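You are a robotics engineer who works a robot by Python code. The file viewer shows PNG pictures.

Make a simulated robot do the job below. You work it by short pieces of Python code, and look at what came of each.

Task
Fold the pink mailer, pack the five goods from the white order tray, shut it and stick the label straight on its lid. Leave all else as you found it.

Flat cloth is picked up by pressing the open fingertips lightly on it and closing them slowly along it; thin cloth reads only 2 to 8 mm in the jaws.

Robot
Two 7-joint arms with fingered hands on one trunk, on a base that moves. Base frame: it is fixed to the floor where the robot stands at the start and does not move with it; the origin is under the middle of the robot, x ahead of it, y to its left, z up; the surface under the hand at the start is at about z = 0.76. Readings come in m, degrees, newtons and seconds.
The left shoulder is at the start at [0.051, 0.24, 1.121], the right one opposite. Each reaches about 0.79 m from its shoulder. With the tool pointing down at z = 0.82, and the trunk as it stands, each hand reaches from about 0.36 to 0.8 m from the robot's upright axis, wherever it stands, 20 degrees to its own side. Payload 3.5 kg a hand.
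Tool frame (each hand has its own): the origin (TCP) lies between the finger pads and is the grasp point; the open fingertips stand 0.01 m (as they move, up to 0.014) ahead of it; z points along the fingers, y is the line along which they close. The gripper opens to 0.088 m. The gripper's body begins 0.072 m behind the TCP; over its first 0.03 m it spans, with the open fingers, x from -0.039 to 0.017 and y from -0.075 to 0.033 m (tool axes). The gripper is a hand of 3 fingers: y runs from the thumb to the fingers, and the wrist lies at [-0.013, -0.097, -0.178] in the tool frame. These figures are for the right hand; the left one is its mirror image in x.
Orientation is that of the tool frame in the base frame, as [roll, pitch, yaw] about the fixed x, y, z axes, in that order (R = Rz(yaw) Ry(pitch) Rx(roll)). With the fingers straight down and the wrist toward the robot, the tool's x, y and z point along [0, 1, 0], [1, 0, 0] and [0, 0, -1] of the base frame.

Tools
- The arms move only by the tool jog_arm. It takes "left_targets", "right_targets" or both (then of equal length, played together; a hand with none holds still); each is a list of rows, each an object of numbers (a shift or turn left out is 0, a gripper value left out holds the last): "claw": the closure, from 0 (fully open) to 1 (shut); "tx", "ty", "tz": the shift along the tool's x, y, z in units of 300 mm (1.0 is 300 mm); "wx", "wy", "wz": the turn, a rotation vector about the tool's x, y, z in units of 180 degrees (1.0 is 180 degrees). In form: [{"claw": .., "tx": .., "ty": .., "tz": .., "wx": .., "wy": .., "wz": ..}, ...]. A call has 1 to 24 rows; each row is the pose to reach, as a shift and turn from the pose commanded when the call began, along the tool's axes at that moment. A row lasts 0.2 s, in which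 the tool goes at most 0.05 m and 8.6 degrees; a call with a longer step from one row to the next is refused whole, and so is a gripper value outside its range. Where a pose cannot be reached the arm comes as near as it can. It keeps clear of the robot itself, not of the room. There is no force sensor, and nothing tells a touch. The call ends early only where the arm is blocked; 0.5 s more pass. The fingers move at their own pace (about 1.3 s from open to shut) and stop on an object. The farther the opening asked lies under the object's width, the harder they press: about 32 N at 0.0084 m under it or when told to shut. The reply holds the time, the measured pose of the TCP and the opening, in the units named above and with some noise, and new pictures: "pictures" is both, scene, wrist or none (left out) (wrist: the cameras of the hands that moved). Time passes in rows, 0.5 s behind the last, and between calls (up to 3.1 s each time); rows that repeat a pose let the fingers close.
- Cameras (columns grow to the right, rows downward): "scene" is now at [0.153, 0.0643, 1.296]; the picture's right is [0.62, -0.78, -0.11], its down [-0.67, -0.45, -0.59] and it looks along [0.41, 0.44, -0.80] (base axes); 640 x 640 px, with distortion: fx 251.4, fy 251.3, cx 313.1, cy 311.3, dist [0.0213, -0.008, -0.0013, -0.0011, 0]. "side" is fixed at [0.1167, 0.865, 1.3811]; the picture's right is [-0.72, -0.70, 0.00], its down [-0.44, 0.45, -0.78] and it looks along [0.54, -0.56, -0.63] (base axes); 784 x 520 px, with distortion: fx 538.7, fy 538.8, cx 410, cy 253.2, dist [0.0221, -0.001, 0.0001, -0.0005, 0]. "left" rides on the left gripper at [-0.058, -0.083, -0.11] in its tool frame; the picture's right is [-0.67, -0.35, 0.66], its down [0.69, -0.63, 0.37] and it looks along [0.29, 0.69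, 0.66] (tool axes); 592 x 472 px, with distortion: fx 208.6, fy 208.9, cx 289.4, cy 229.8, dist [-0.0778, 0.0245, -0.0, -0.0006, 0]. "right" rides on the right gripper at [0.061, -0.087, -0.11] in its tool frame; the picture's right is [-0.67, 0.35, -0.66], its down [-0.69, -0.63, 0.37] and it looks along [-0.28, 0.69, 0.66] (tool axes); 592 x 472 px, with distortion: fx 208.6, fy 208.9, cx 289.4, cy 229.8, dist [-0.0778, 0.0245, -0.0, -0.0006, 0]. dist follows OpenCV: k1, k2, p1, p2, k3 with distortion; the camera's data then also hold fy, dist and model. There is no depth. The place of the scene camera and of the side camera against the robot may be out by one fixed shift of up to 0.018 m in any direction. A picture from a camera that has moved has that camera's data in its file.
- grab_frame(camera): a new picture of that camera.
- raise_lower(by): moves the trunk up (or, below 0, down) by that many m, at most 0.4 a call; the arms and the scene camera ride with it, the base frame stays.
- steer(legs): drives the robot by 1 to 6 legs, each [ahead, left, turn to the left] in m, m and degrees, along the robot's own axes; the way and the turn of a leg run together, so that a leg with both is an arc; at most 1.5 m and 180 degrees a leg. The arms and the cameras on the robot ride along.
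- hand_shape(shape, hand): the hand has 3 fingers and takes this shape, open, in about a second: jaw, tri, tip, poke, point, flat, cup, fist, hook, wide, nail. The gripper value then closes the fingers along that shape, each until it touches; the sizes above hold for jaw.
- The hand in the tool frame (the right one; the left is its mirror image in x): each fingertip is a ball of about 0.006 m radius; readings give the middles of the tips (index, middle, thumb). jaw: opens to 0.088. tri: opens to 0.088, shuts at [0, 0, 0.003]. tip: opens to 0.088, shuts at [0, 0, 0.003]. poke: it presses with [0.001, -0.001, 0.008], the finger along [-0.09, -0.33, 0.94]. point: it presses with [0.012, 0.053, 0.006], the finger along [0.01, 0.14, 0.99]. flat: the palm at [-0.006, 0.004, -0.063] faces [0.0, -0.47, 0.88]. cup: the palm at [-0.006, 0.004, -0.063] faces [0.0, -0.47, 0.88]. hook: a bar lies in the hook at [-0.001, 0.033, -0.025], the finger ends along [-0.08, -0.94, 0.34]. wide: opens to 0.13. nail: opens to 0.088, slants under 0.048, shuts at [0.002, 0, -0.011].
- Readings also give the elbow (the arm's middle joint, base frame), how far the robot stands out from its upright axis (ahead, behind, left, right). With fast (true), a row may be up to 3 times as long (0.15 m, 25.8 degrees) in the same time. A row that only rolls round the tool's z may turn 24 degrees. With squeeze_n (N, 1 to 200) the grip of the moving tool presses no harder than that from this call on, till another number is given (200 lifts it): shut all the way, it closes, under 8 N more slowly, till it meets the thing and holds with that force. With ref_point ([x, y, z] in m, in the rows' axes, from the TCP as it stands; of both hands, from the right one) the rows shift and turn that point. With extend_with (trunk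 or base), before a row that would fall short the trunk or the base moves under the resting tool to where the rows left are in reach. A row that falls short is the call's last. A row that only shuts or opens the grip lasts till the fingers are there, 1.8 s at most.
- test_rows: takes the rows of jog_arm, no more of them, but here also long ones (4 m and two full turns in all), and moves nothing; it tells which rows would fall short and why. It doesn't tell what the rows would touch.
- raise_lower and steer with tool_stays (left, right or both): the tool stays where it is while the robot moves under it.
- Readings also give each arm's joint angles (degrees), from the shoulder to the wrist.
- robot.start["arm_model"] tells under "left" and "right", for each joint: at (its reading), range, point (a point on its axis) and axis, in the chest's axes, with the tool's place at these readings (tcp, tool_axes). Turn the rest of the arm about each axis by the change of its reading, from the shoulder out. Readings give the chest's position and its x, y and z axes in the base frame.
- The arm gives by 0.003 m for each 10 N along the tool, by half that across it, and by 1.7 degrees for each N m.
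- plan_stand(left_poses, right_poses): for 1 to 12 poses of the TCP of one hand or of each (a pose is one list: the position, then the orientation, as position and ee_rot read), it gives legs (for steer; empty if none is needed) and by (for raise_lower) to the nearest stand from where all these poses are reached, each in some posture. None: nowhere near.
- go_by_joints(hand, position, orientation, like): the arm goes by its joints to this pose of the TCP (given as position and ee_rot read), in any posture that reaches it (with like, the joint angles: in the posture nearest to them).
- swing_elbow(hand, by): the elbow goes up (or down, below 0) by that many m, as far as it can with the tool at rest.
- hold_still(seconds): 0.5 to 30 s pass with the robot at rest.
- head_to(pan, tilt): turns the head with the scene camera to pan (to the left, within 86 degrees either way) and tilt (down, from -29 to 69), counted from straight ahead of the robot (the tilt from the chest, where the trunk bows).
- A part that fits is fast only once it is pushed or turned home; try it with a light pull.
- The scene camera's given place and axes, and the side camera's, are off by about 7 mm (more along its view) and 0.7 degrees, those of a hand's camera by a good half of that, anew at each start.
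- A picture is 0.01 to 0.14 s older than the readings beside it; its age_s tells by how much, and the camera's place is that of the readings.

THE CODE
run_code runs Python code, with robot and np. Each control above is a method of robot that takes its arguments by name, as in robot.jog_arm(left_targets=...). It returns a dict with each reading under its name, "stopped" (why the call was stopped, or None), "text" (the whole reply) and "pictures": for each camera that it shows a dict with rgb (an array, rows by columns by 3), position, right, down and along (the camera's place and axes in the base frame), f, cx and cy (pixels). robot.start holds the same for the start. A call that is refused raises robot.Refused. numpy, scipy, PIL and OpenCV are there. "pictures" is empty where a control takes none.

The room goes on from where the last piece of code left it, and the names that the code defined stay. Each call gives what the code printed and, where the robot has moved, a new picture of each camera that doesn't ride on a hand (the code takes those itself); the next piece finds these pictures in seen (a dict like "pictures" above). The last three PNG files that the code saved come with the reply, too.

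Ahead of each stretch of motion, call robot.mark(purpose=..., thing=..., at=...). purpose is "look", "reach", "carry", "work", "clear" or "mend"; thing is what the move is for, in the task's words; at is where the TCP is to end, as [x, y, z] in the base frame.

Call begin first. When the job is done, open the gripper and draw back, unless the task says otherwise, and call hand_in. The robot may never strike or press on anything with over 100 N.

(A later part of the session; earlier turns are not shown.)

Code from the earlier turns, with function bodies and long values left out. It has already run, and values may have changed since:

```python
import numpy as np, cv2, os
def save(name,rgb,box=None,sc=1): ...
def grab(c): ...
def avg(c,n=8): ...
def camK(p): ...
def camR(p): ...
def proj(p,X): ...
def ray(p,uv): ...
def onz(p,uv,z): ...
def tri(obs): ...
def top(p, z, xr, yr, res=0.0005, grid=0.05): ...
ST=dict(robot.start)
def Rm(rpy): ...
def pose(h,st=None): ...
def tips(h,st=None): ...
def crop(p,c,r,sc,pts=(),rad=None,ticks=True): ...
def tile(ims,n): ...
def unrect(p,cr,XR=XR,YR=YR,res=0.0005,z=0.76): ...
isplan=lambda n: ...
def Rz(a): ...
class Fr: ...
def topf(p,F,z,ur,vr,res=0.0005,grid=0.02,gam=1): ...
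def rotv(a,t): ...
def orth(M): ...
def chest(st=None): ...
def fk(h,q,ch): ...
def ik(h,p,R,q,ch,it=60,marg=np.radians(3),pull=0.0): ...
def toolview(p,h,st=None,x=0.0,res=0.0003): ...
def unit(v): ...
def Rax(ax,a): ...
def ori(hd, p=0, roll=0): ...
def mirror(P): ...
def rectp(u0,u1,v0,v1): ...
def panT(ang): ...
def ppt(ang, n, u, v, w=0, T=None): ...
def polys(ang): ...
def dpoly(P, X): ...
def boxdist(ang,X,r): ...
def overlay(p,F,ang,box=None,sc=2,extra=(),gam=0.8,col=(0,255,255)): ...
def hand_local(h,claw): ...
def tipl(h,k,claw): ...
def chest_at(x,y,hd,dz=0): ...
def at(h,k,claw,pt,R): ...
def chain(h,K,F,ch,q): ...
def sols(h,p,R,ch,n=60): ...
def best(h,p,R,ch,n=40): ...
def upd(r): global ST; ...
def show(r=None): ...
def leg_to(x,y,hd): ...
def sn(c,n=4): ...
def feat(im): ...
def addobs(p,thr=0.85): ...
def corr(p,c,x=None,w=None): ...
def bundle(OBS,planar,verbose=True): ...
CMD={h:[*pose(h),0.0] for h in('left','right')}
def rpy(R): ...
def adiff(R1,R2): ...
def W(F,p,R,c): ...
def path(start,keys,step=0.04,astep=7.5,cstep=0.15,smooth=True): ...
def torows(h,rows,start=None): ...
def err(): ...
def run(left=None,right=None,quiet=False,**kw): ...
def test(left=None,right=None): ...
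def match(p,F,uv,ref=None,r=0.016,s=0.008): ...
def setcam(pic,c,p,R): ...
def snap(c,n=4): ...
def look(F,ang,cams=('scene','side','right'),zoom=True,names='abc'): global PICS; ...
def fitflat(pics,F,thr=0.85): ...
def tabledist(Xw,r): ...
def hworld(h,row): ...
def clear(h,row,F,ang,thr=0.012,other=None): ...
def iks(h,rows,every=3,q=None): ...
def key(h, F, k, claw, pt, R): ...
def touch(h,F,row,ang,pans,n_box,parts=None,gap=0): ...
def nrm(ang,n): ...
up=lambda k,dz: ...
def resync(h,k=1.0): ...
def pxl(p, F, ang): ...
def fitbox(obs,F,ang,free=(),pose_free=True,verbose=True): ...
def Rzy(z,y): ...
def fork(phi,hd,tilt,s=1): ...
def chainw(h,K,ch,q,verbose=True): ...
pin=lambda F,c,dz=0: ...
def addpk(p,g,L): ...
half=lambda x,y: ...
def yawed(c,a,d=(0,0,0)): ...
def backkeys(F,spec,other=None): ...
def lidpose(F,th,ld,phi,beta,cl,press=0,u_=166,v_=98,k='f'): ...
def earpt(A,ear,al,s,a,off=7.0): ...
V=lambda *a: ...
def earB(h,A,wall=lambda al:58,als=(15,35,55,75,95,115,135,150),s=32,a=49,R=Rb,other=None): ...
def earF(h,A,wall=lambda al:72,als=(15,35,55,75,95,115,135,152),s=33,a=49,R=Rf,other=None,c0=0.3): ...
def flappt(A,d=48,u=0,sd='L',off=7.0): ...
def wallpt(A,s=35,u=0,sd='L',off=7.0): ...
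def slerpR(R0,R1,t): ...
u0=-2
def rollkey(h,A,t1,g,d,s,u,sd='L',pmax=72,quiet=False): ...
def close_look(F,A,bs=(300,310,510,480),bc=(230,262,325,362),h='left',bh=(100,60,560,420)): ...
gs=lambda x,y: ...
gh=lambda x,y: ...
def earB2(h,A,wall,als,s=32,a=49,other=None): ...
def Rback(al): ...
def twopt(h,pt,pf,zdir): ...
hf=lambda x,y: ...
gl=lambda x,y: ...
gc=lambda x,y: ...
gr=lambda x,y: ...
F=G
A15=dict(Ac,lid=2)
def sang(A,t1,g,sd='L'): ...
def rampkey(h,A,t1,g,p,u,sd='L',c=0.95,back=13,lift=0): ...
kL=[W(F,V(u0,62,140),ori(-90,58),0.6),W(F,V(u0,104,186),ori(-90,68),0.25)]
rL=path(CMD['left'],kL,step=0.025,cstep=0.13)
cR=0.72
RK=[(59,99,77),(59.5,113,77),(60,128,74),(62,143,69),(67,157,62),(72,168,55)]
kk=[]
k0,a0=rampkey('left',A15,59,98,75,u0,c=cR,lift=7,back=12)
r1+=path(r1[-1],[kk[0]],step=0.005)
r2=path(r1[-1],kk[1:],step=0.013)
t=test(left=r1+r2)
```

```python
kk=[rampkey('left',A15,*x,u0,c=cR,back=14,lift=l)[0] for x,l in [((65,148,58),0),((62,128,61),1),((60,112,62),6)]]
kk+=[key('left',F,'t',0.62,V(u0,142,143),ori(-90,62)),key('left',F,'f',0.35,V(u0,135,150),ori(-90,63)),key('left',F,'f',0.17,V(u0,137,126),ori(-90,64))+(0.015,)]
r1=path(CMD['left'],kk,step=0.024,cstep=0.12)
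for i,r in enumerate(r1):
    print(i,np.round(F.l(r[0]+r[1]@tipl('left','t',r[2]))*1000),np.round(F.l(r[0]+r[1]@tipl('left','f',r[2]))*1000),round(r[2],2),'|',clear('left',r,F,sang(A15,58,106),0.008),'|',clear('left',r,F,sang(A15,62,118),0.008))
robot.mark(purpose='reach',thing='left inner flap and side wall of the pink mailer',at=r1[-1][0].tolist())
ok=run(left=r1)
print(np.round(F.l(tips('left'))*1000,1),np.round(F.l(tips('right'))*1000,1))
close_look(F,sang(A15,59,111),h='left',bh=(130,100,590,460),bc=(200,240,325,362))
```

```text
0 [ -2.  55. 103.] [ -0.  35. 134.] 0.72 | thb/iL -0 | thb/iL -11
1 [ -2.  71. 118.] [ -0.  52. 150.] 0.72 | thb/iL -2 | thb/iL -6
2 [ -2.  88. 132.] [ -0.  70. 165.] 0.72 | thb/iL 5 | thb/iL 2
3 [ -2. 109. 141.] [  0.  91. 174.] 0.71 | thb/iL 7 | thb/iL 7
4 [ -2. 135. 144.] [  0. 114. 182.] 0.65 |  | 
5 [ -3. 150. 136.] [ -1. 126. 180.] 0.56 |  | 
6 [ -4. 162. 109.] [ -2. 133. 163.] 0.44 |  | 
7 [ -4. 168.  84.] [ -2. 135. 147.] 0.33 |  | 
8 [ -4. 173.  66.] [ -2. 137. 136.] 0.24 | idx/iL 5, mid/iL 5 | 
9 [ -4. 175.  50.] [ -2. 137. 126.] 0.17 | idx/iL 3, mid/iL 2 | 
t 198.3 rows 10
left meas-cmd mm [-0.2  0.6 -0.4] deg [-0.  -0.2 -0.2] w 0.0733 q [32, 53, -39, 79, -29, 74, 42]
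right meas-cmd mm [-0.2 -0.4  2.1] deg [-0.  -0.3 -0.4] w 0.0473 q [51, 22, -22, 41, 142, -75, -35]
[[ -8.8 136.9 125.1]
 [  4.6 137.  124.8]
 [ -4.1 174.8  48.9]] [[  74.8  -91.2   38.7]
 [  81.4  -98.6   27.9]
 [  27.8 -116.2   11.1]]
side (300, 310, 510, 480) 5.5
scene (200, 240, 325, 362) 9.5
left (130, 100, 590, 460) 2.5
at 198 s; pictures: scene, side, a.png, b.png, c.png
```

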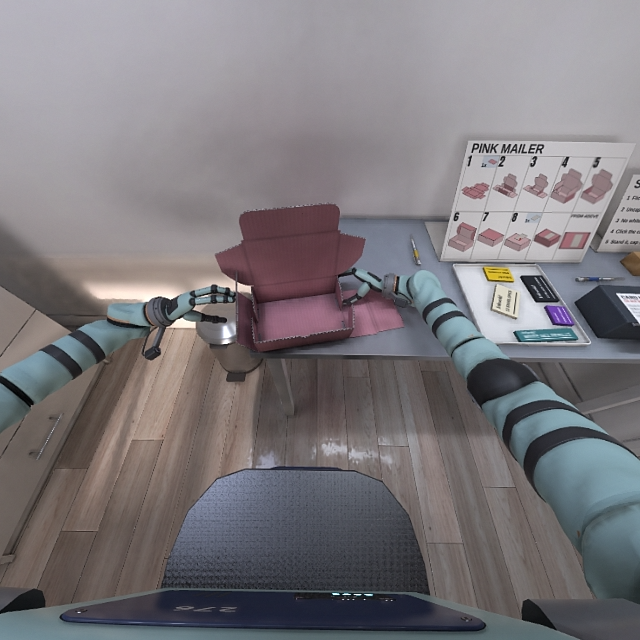

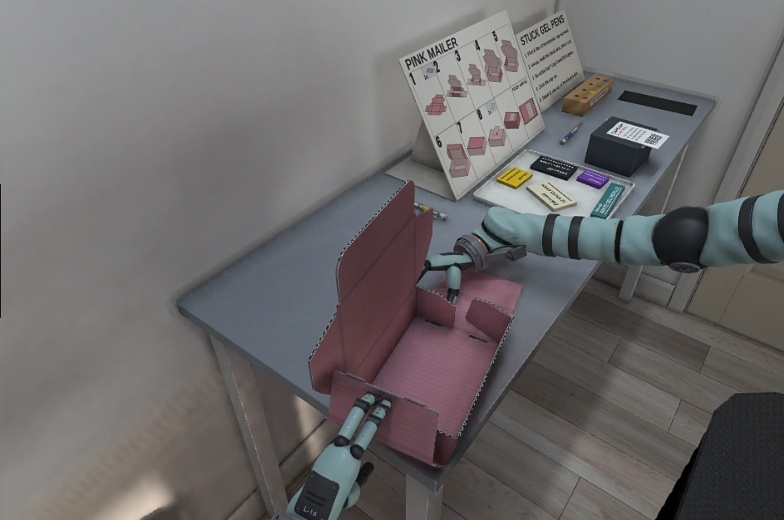

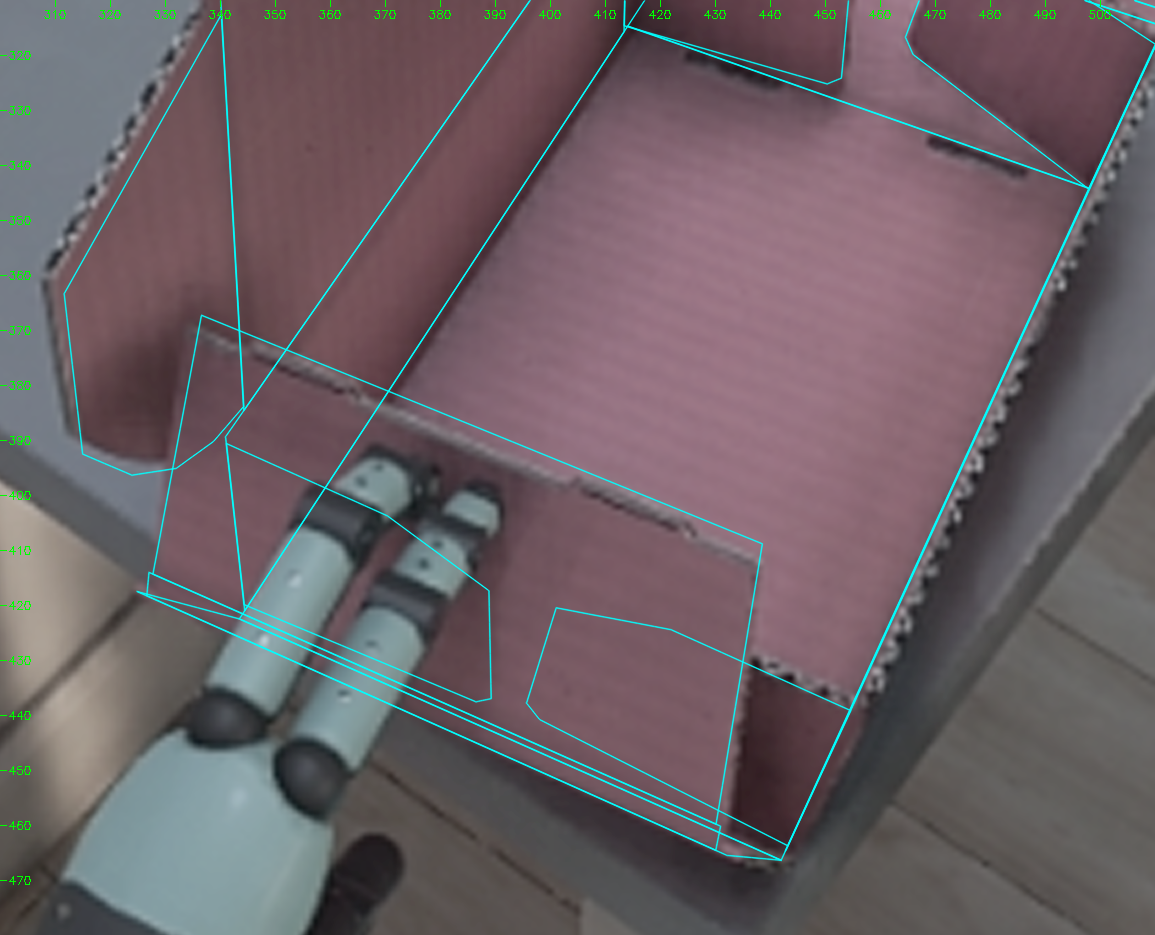

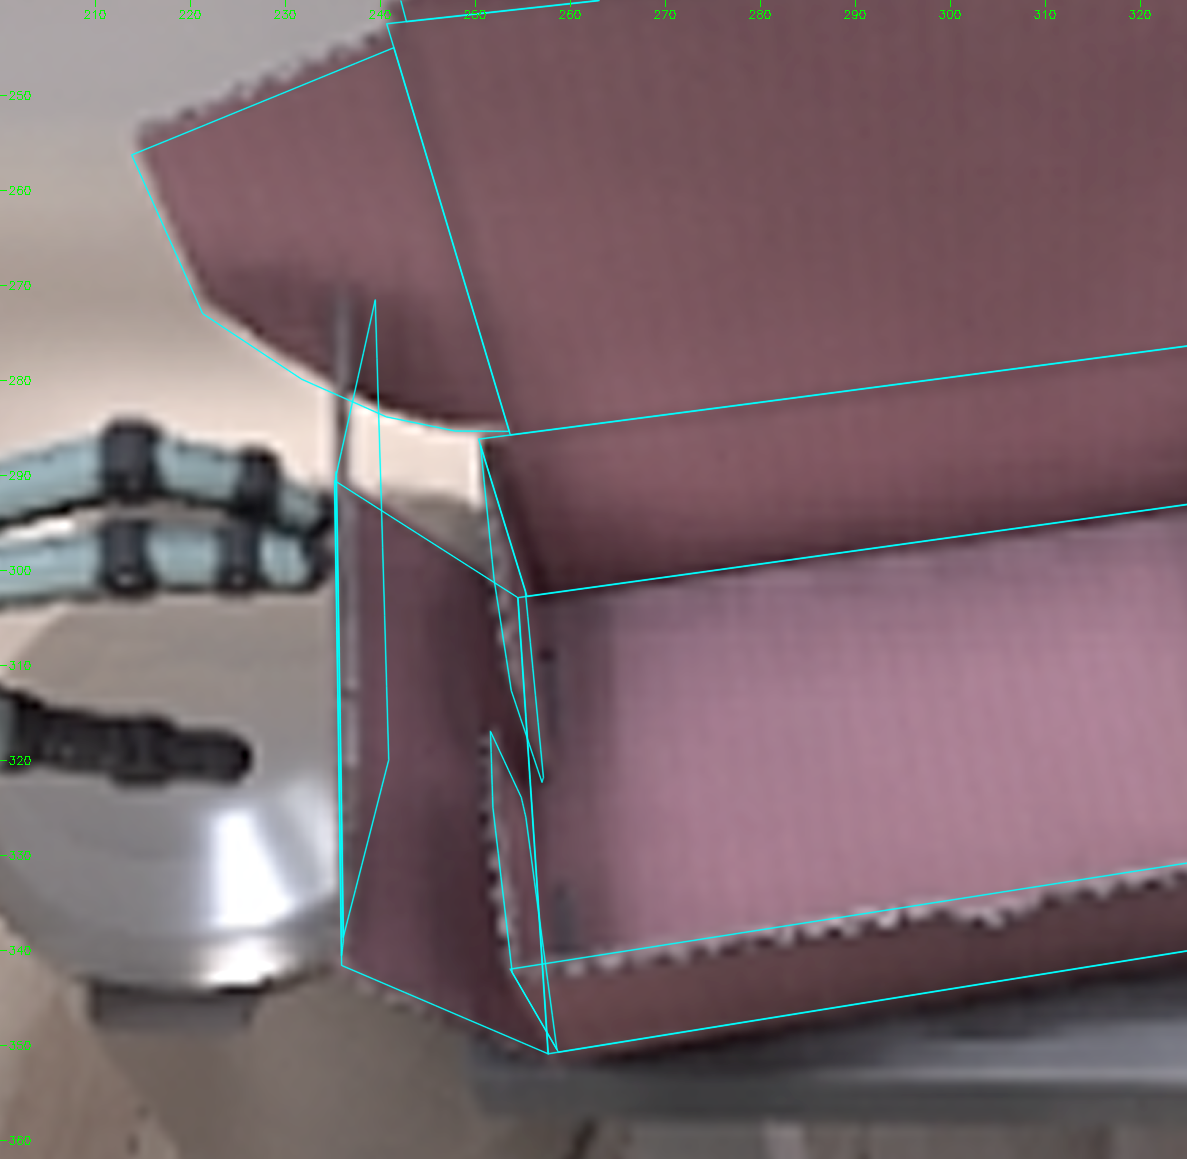

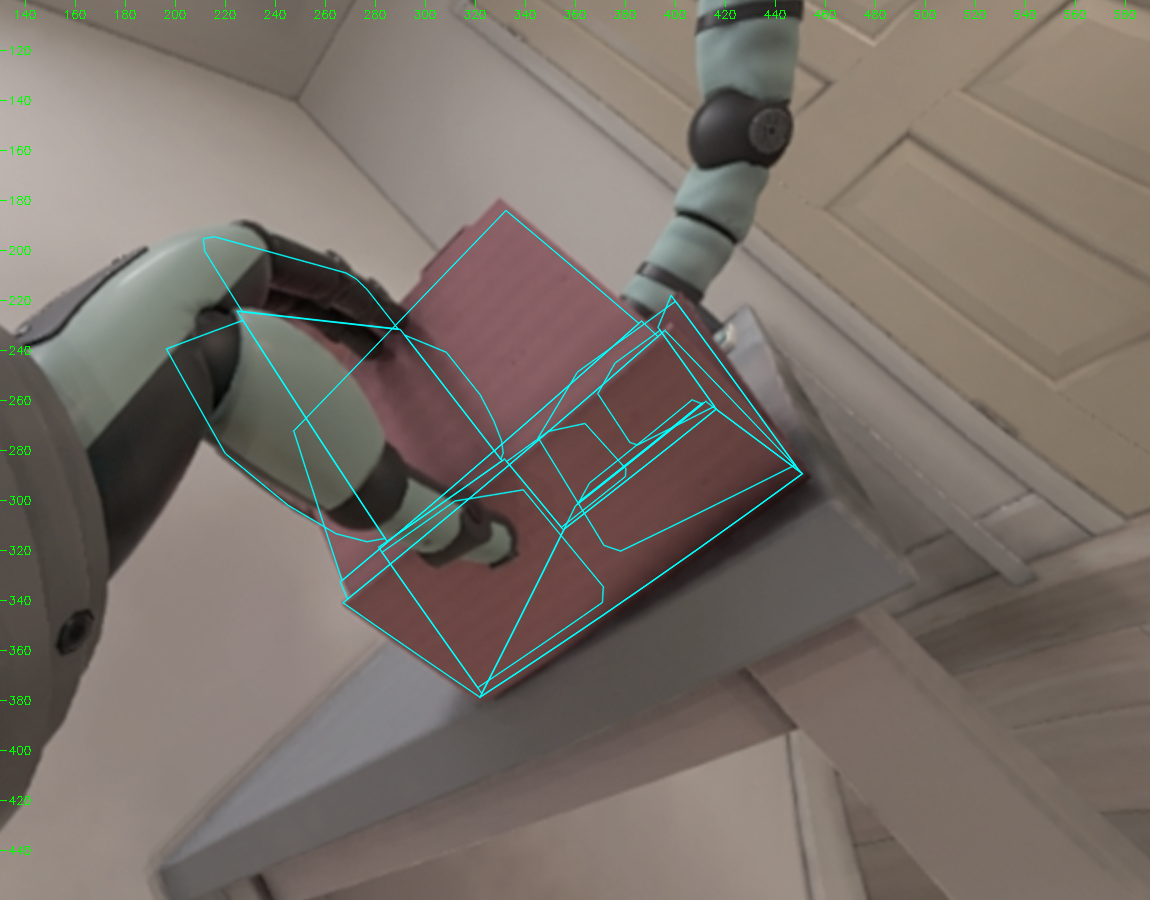

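```python
kk=[]
for t1,g,d,p in [(62,120,58,60),(66,138,57,54),(71,155,55,47),(77,170,53,40),(81,180,51,34)]:
    a=sang(A15,t1,g);k=key('left',F,'f',0.17,flappt(a,d,u0),ori(-90,p));kk.append(k)
    print((t1,g),np.round(flappt(a,d,u0)*1000),np.round(F.l(k[0]+k[1]@tipl('left','t',k[2]))*1000),clear('left',k,F,a,0.02))
r2=path(CMD['left'],kk,step=0.011,astep=5)
robot.mark(purpose='work',thing='roll the left inner flap of the pink mailer over the ears',at=r2[-1][0].tolist())
ok=run(left=r2)
print(np.round(F.l(tips('left'))*1000,1),np.round(F.l(tips('right'))*1000,1))
close_look(F,sang(A15,81,180),h='right',bh=(0,60,330,340))
```

```text
(62, 120) [ -2. 116. 122.] [ -4. 160.  49.] thb/sL 15, thb/tL 15, idx/iL 0, mid/iL -0
(66, 138) [ -2.  96. 112.] [ -4. 146.  44.] thb/sL 9, thb/tL 10, idx/iL 0, mid/iL -0, thb/iL 16
(71, 155) [ -2.  80. 100.] [ -4. 138.  38.] thb/sL 8, thb/tL 10, idx/iL 0, mid/iL -0, thb/iL 16
(77, 170) [-2. 68. 87.] [ -4. 134.  34.] thb/eFL 18, thb/sL 9, thb/tL 12, idx/iL 0, mid/iL -0, thb/iL 19
(81, 180) [-2. 63. 79.] [ -4. 134.  32.] thb/eFL 18, thb/sL 12, thb/tL 15, idx/iL 0, mid/iL -0
t 200.4 rows 8
left meas-cmd mm [1.  2.1 2.5] deg [-0.2 -0.4 -0.1] w 0.0731 q [50, 60, -59, 93, -41, 40, 76]
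right meas-cmd mm [-0.2 -0.4  2.1] deg [-0.  -0.3 -0.4] w 0.0473 q [51, 22, -22, 41, 142, -75, -35]
[[ -8.   64.3  81.6]
 [  6.4  64.9  81. ]
 [ -3.5 136.   32.6]] [[  74.8  -91.2   38.7]
 [  81.4  -98.6   27.9]
 [  27.8 -116.2   11.1]]
side (300, 310, 510, 480) 5.5
scene (230, 262, 325, 362) 12.0
right (0, 60, 330, 340) 3.5
at 200 s; pictures: scene, side, a.png, b.png, c.png
```

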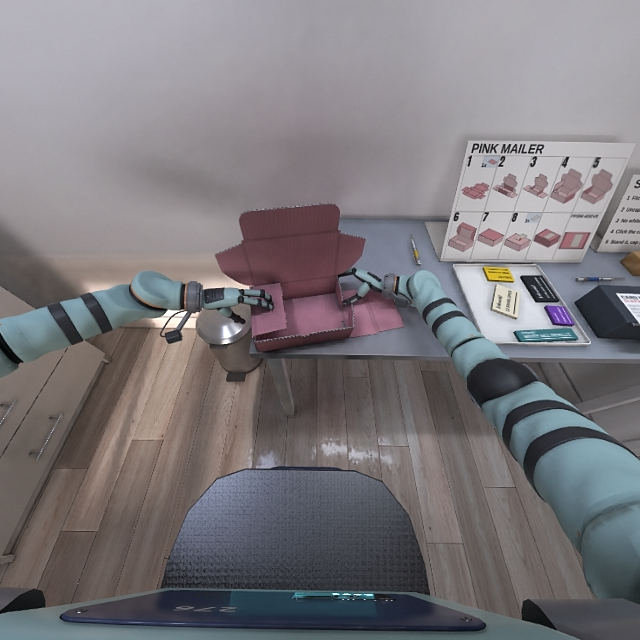

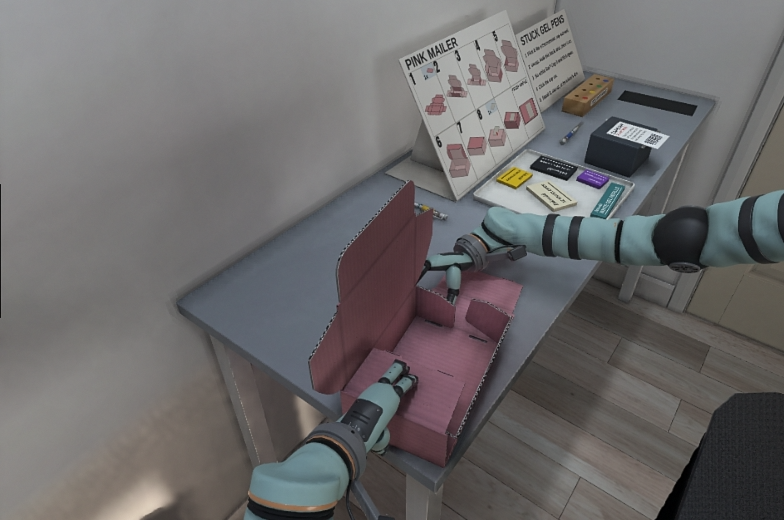

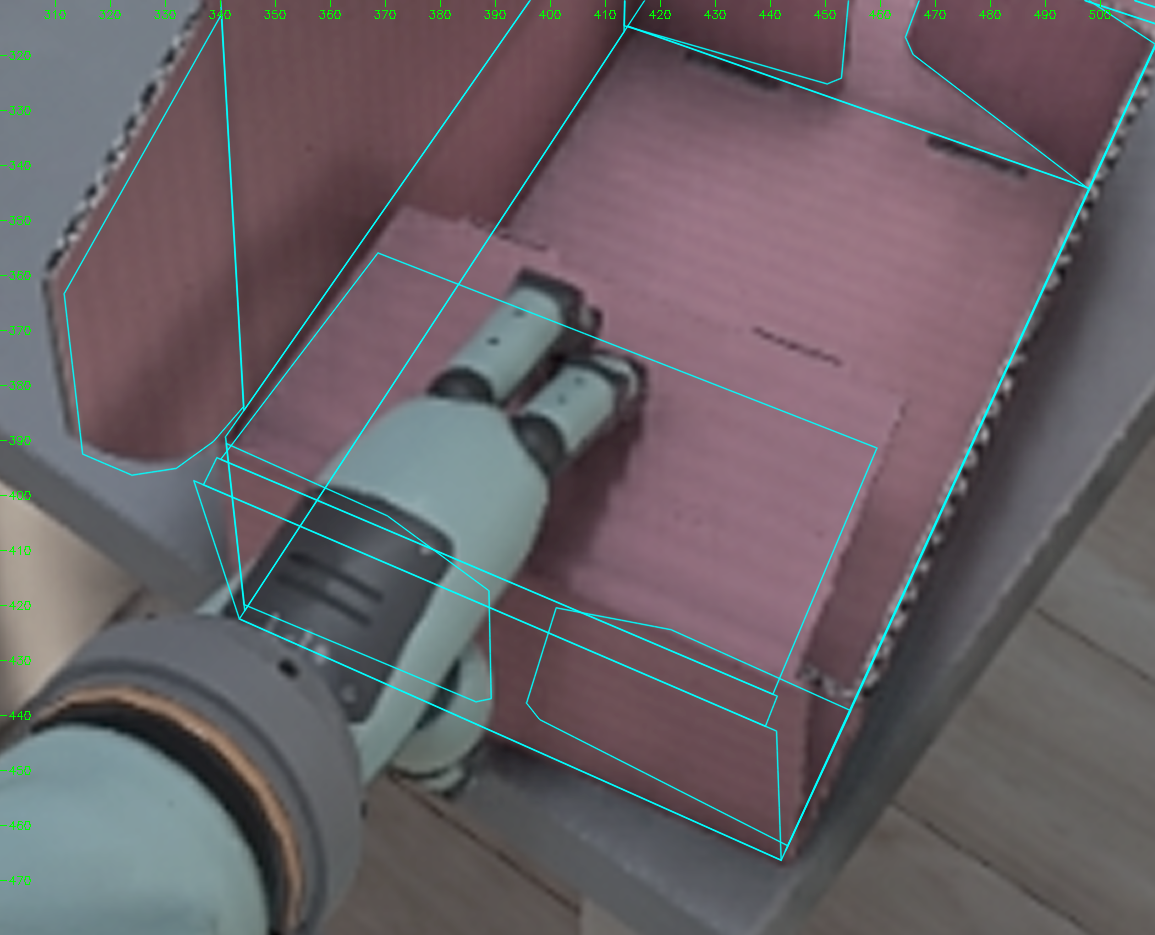

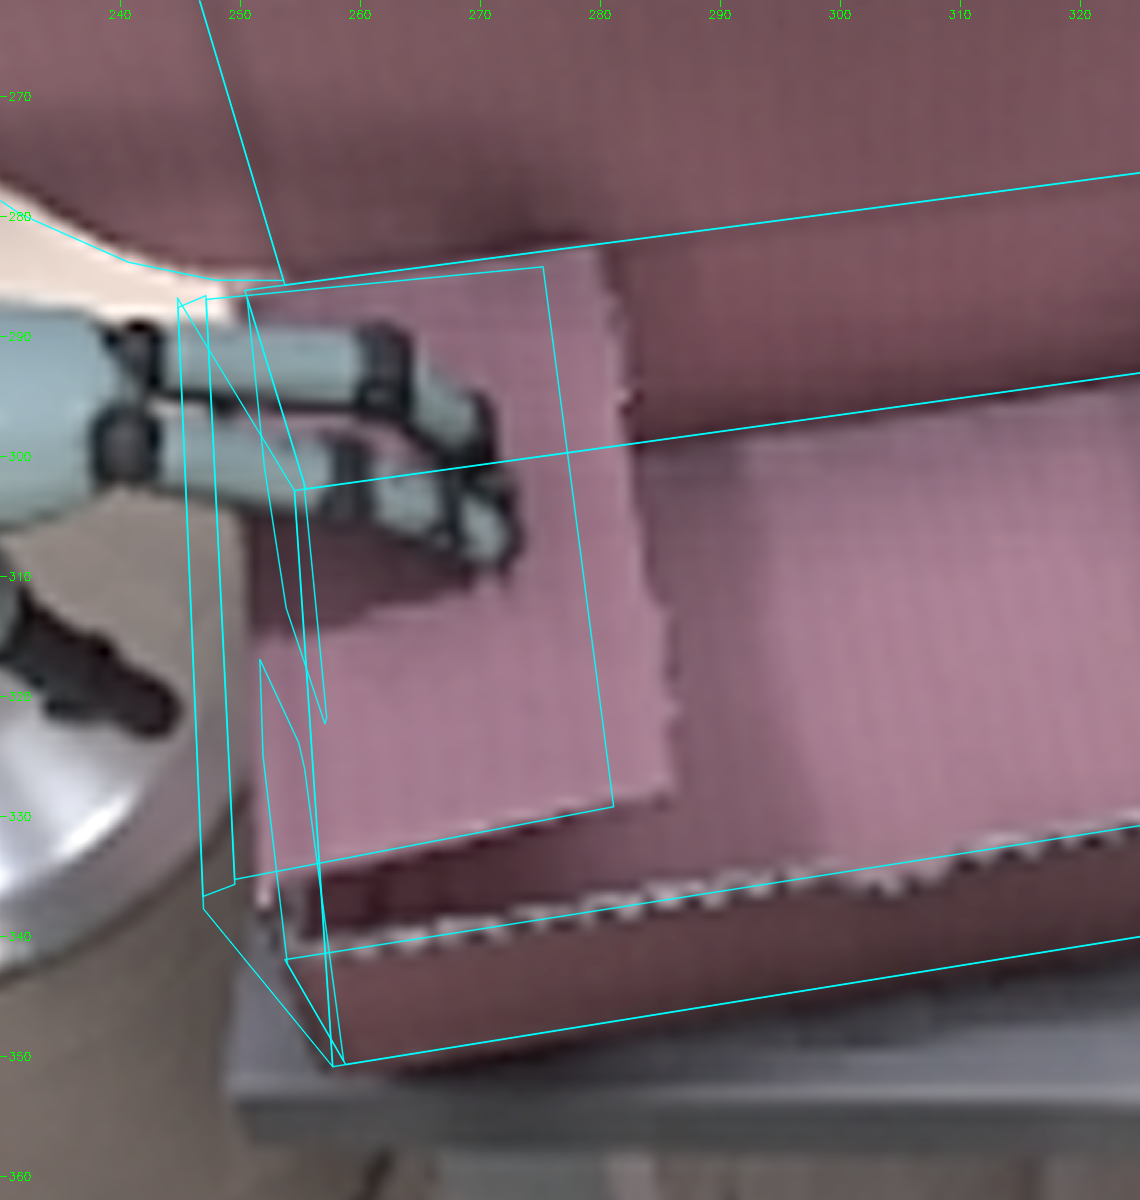

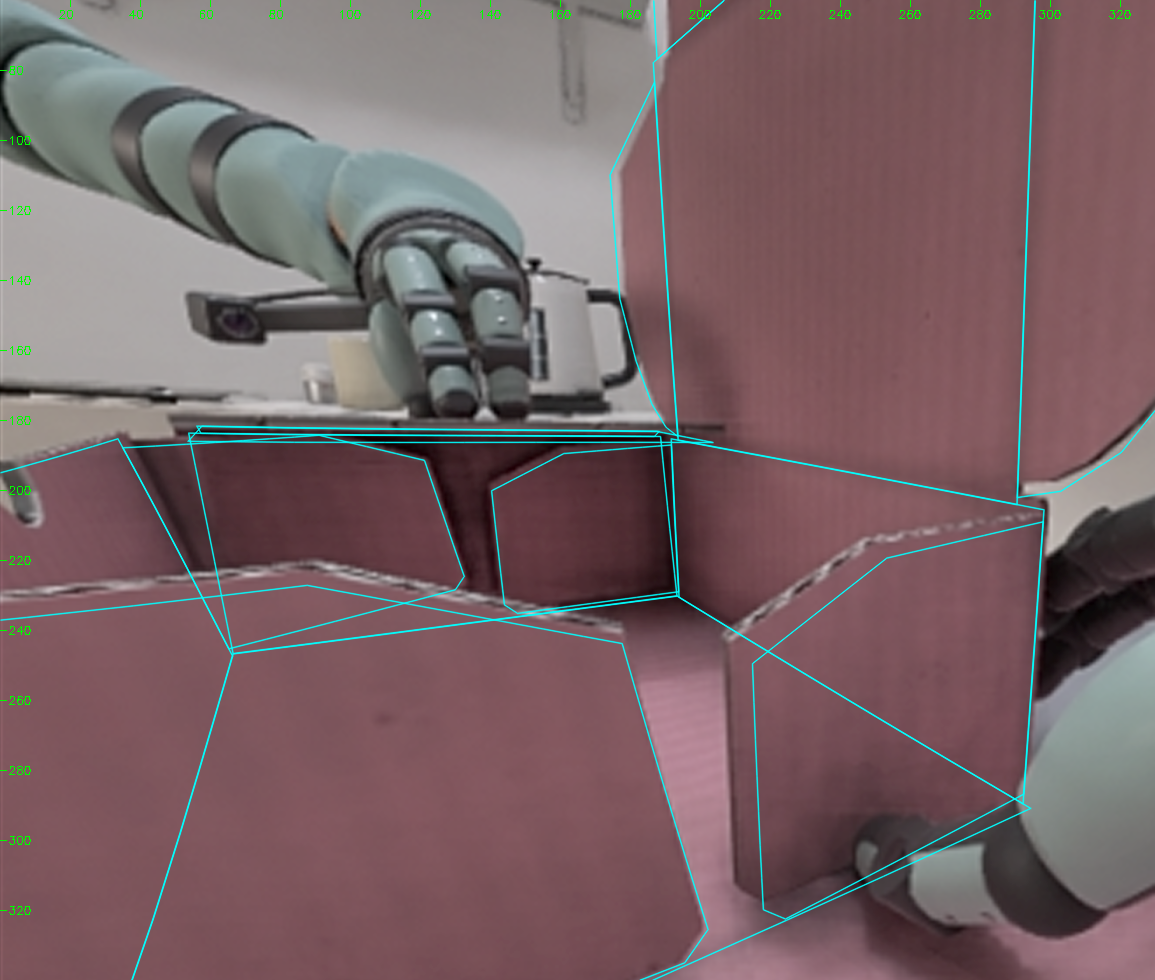

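```python
def rollkey2(h,A,t1,g,d,s,gap,u,sd='L',pmax=72):
    a=sang(A,t1,g,sd);pf=flappt(a,d,u,sd);pt=wallpt(a,s,u,sd,off=7+gap);D=pf-pt;L=np.linalg.norm(D)*1000
    c=float(np.clip((99.5-L)/86.5,0,1));sg=1 if sd=='L' else -1
    p=min(pmax,np.degrees(np.arctan2(D[2],-sg*D[1]))+1.0)
    k=key(h,F,'f',c,pf,ori(-90*sg,p))
    print((t1,g),'p %.0f c %.2f'%(p,c),np.round(pf*1000),np.round(pt*1000),clear(h,k,F,a,0.005))
    return k
kk=[rollkey2('left',A15,*x,u0) for x in [(90,192,43,38,9),(90,210,44,39,5),(90,228,44,37,3),(90,244,44,33,2)]]
r2=path(CMD['left'],kk,step=0.008,astep=5,cstep=0.07)
robot.mark(purpose='work',thing='fold the left inner flap of the pink mailer down inside',at=r2[-1][0].tolist())
ok=run(left=r2)
print(np.round(F.l(tips('left'))*1000,1),np.round(F.l(tips('right'))*1000,1))
close_look(F,sang(A15,90,244),h='right',bh=(0,60,330,340))
```

```text
(90, 192) p 26 c 0.31 [-2. 60. 69.] [ -2. 126.  39.] idx/iL 0, mid/iL -0
(90, 210) p 15 c 0.43 [-2. 61. 55.] [ -2. 122.  40.] thb/sL 5, idx/iL -0, mid/iL 0
(90, 228) p 6 c 0.56 [-2. 68. 43.] [ -2. 120.  38.] thb/eFL 5, thb/sL 3, thb/tL 5, idx/iL -0, mid/iL 0
(90, 244) p 1 c 0.68 [-2. 77. 34.] [ -2. 119.  34.] thb/eFL 3, thb/sL 2, thb/tL 3, idx/iL -0, mid/iL 0
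t 202.4 rows 8
left meas-cmd mm [0.4 0.1 1.8] deg [-0.1 -0.4 -0.2] w 0.0582 q [89, 58, -102, 98, -68, 28, 127]
right meas-cmd mm [-0.2 -0.6  2. ] deg [ 0.  -0.2 -0.2] w 0.0473 q [51, 22, -22, 41, 142, -75, -35]
[[ -8.7  62.   35.3]
 [  5.6  61.4  35.5]
 [ -3.  129.5  34.7]] [[  74.7  -91.3   38.6]
 [  81.3  -98.7   27.8]
 [  27.7 -116.5   11.1]]
side (300, 310, 510, 480) 5.5
scene (230, 262, 325, 362) 12.0
right (0, 60, 330, 340) 3.5
at 204 s; pictures: scene, side, a.png, b.png, c.png
```

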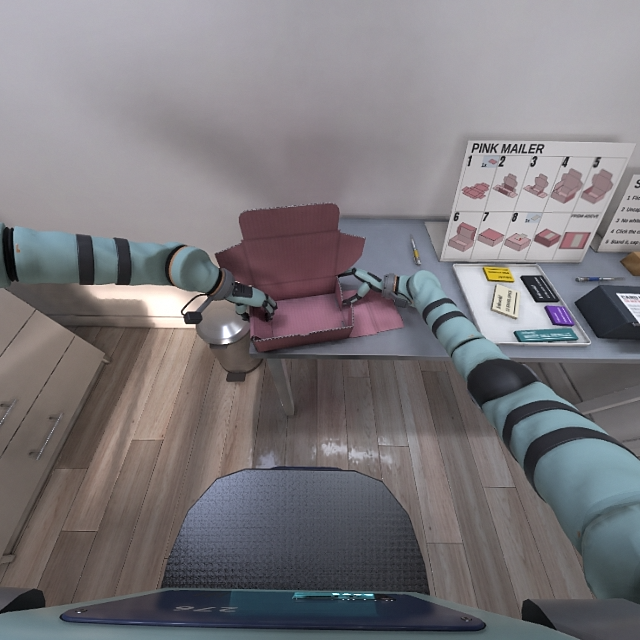

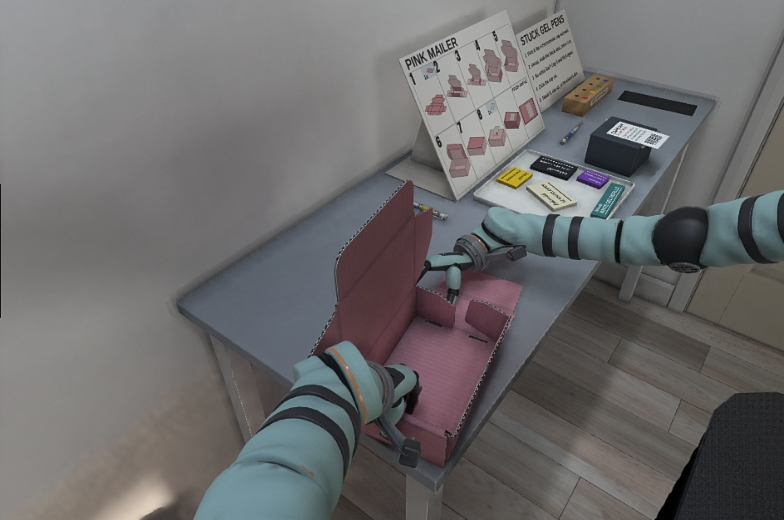

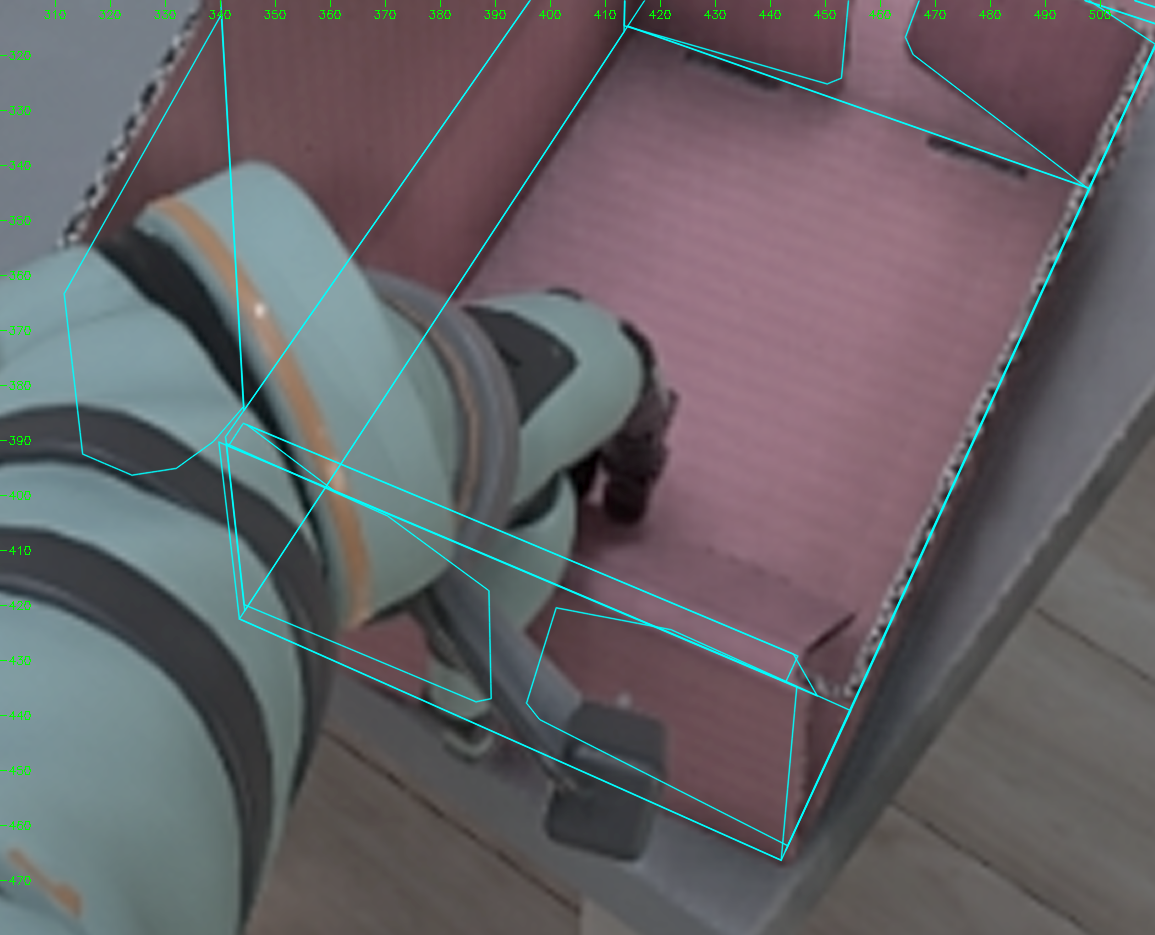

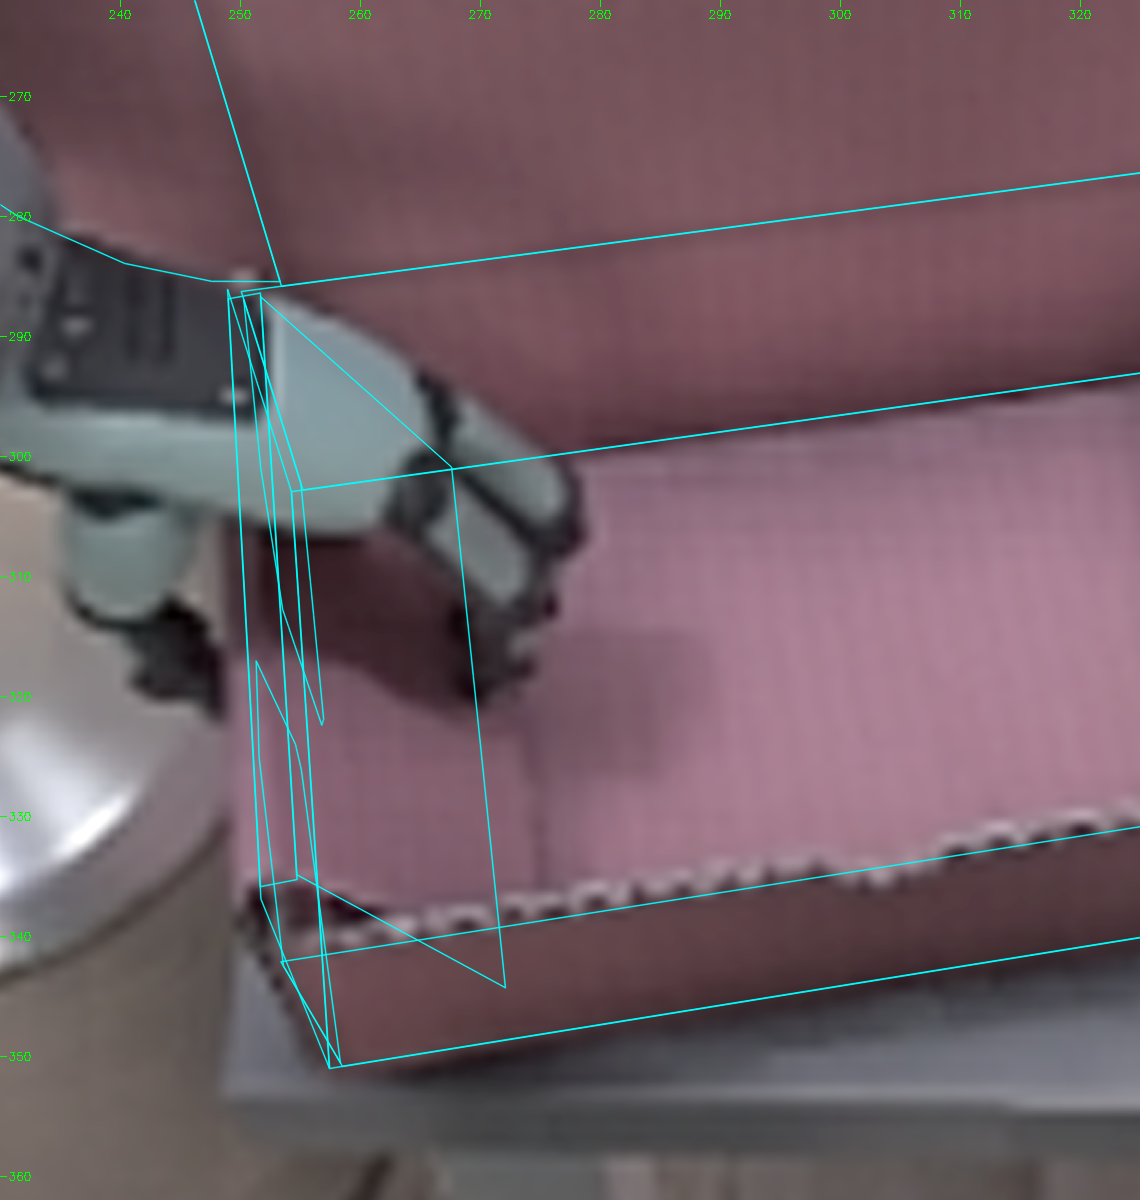

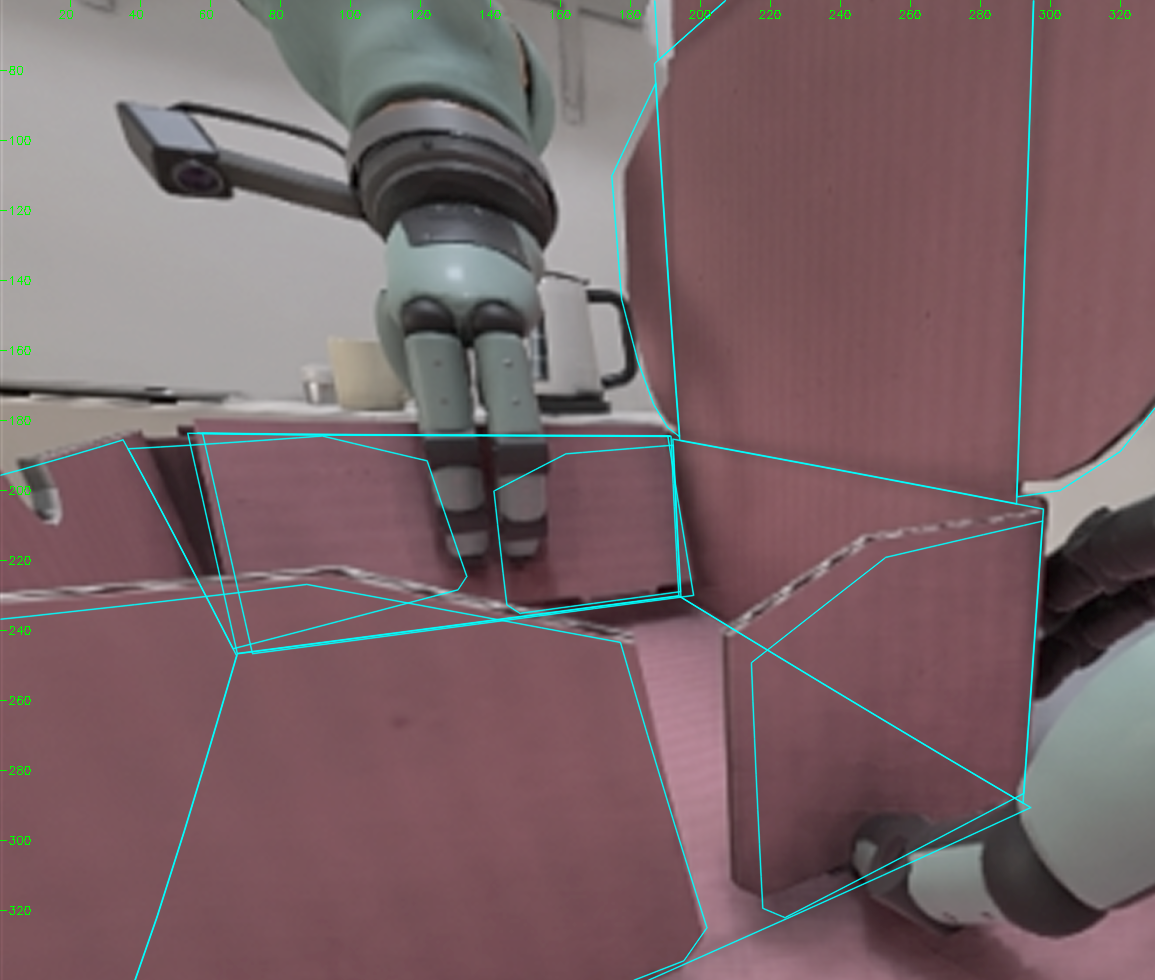

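```python
Rp=ori(-90,0)
kk=[W(F,V(u0,100,33),Rp,0.82),W(F,V(u0,102.5,31),Rp,0.95),W(F,V(u0,105,30),Rp,1.0),W(F,V(u0,106.2,29.5),Rp,1.0)]
r2=[kk[0],kk[1],kk[2],kk[3]]+[kk[3]]*4
robot.mark(purpose='work',thing='lock the left inner flap of the pink mailer',at=r2[-1][0].tolist())
ok=run(left=r2)
print(np.round(F.l(tips('left'))*1000,1),np.round(F.l(tips('right'))*1000,1))
close_look(F,sang(A15,90,270),h='left',bh=(130,100,590,460))
```

```text
t 206.4 rows 8
left meas-cmd mm [ 2.1 -1.6  3.6] deg [-0.  -0.  -0.1] w 0.0179 q [89, 58, -102, 97, -68, 30, 126]
right meas-cmd mm [-0.2 -1.   2. ] deg [ 0.  -0.2 -0.2] w 0.0472 q [51, 22, -22, 41, 142, -75, -35]
[[ -7.9  90.8  29.9]
 [  7.7  89.8  31.5]
 [ -2.  114.2  32. ]] [[  74.6  -91.7   38.6]
 [  81.2  -99.1   27.8]
 [  27.6 -116.9   11.1]]
side (300, 310, 510, 480) 5.5
scene (230, 262, 325, 362) 12.0
left (130, 100, 590, 460) 2.5
at 207 s; pictures: scene, side, a.png, b.png, c.png
```

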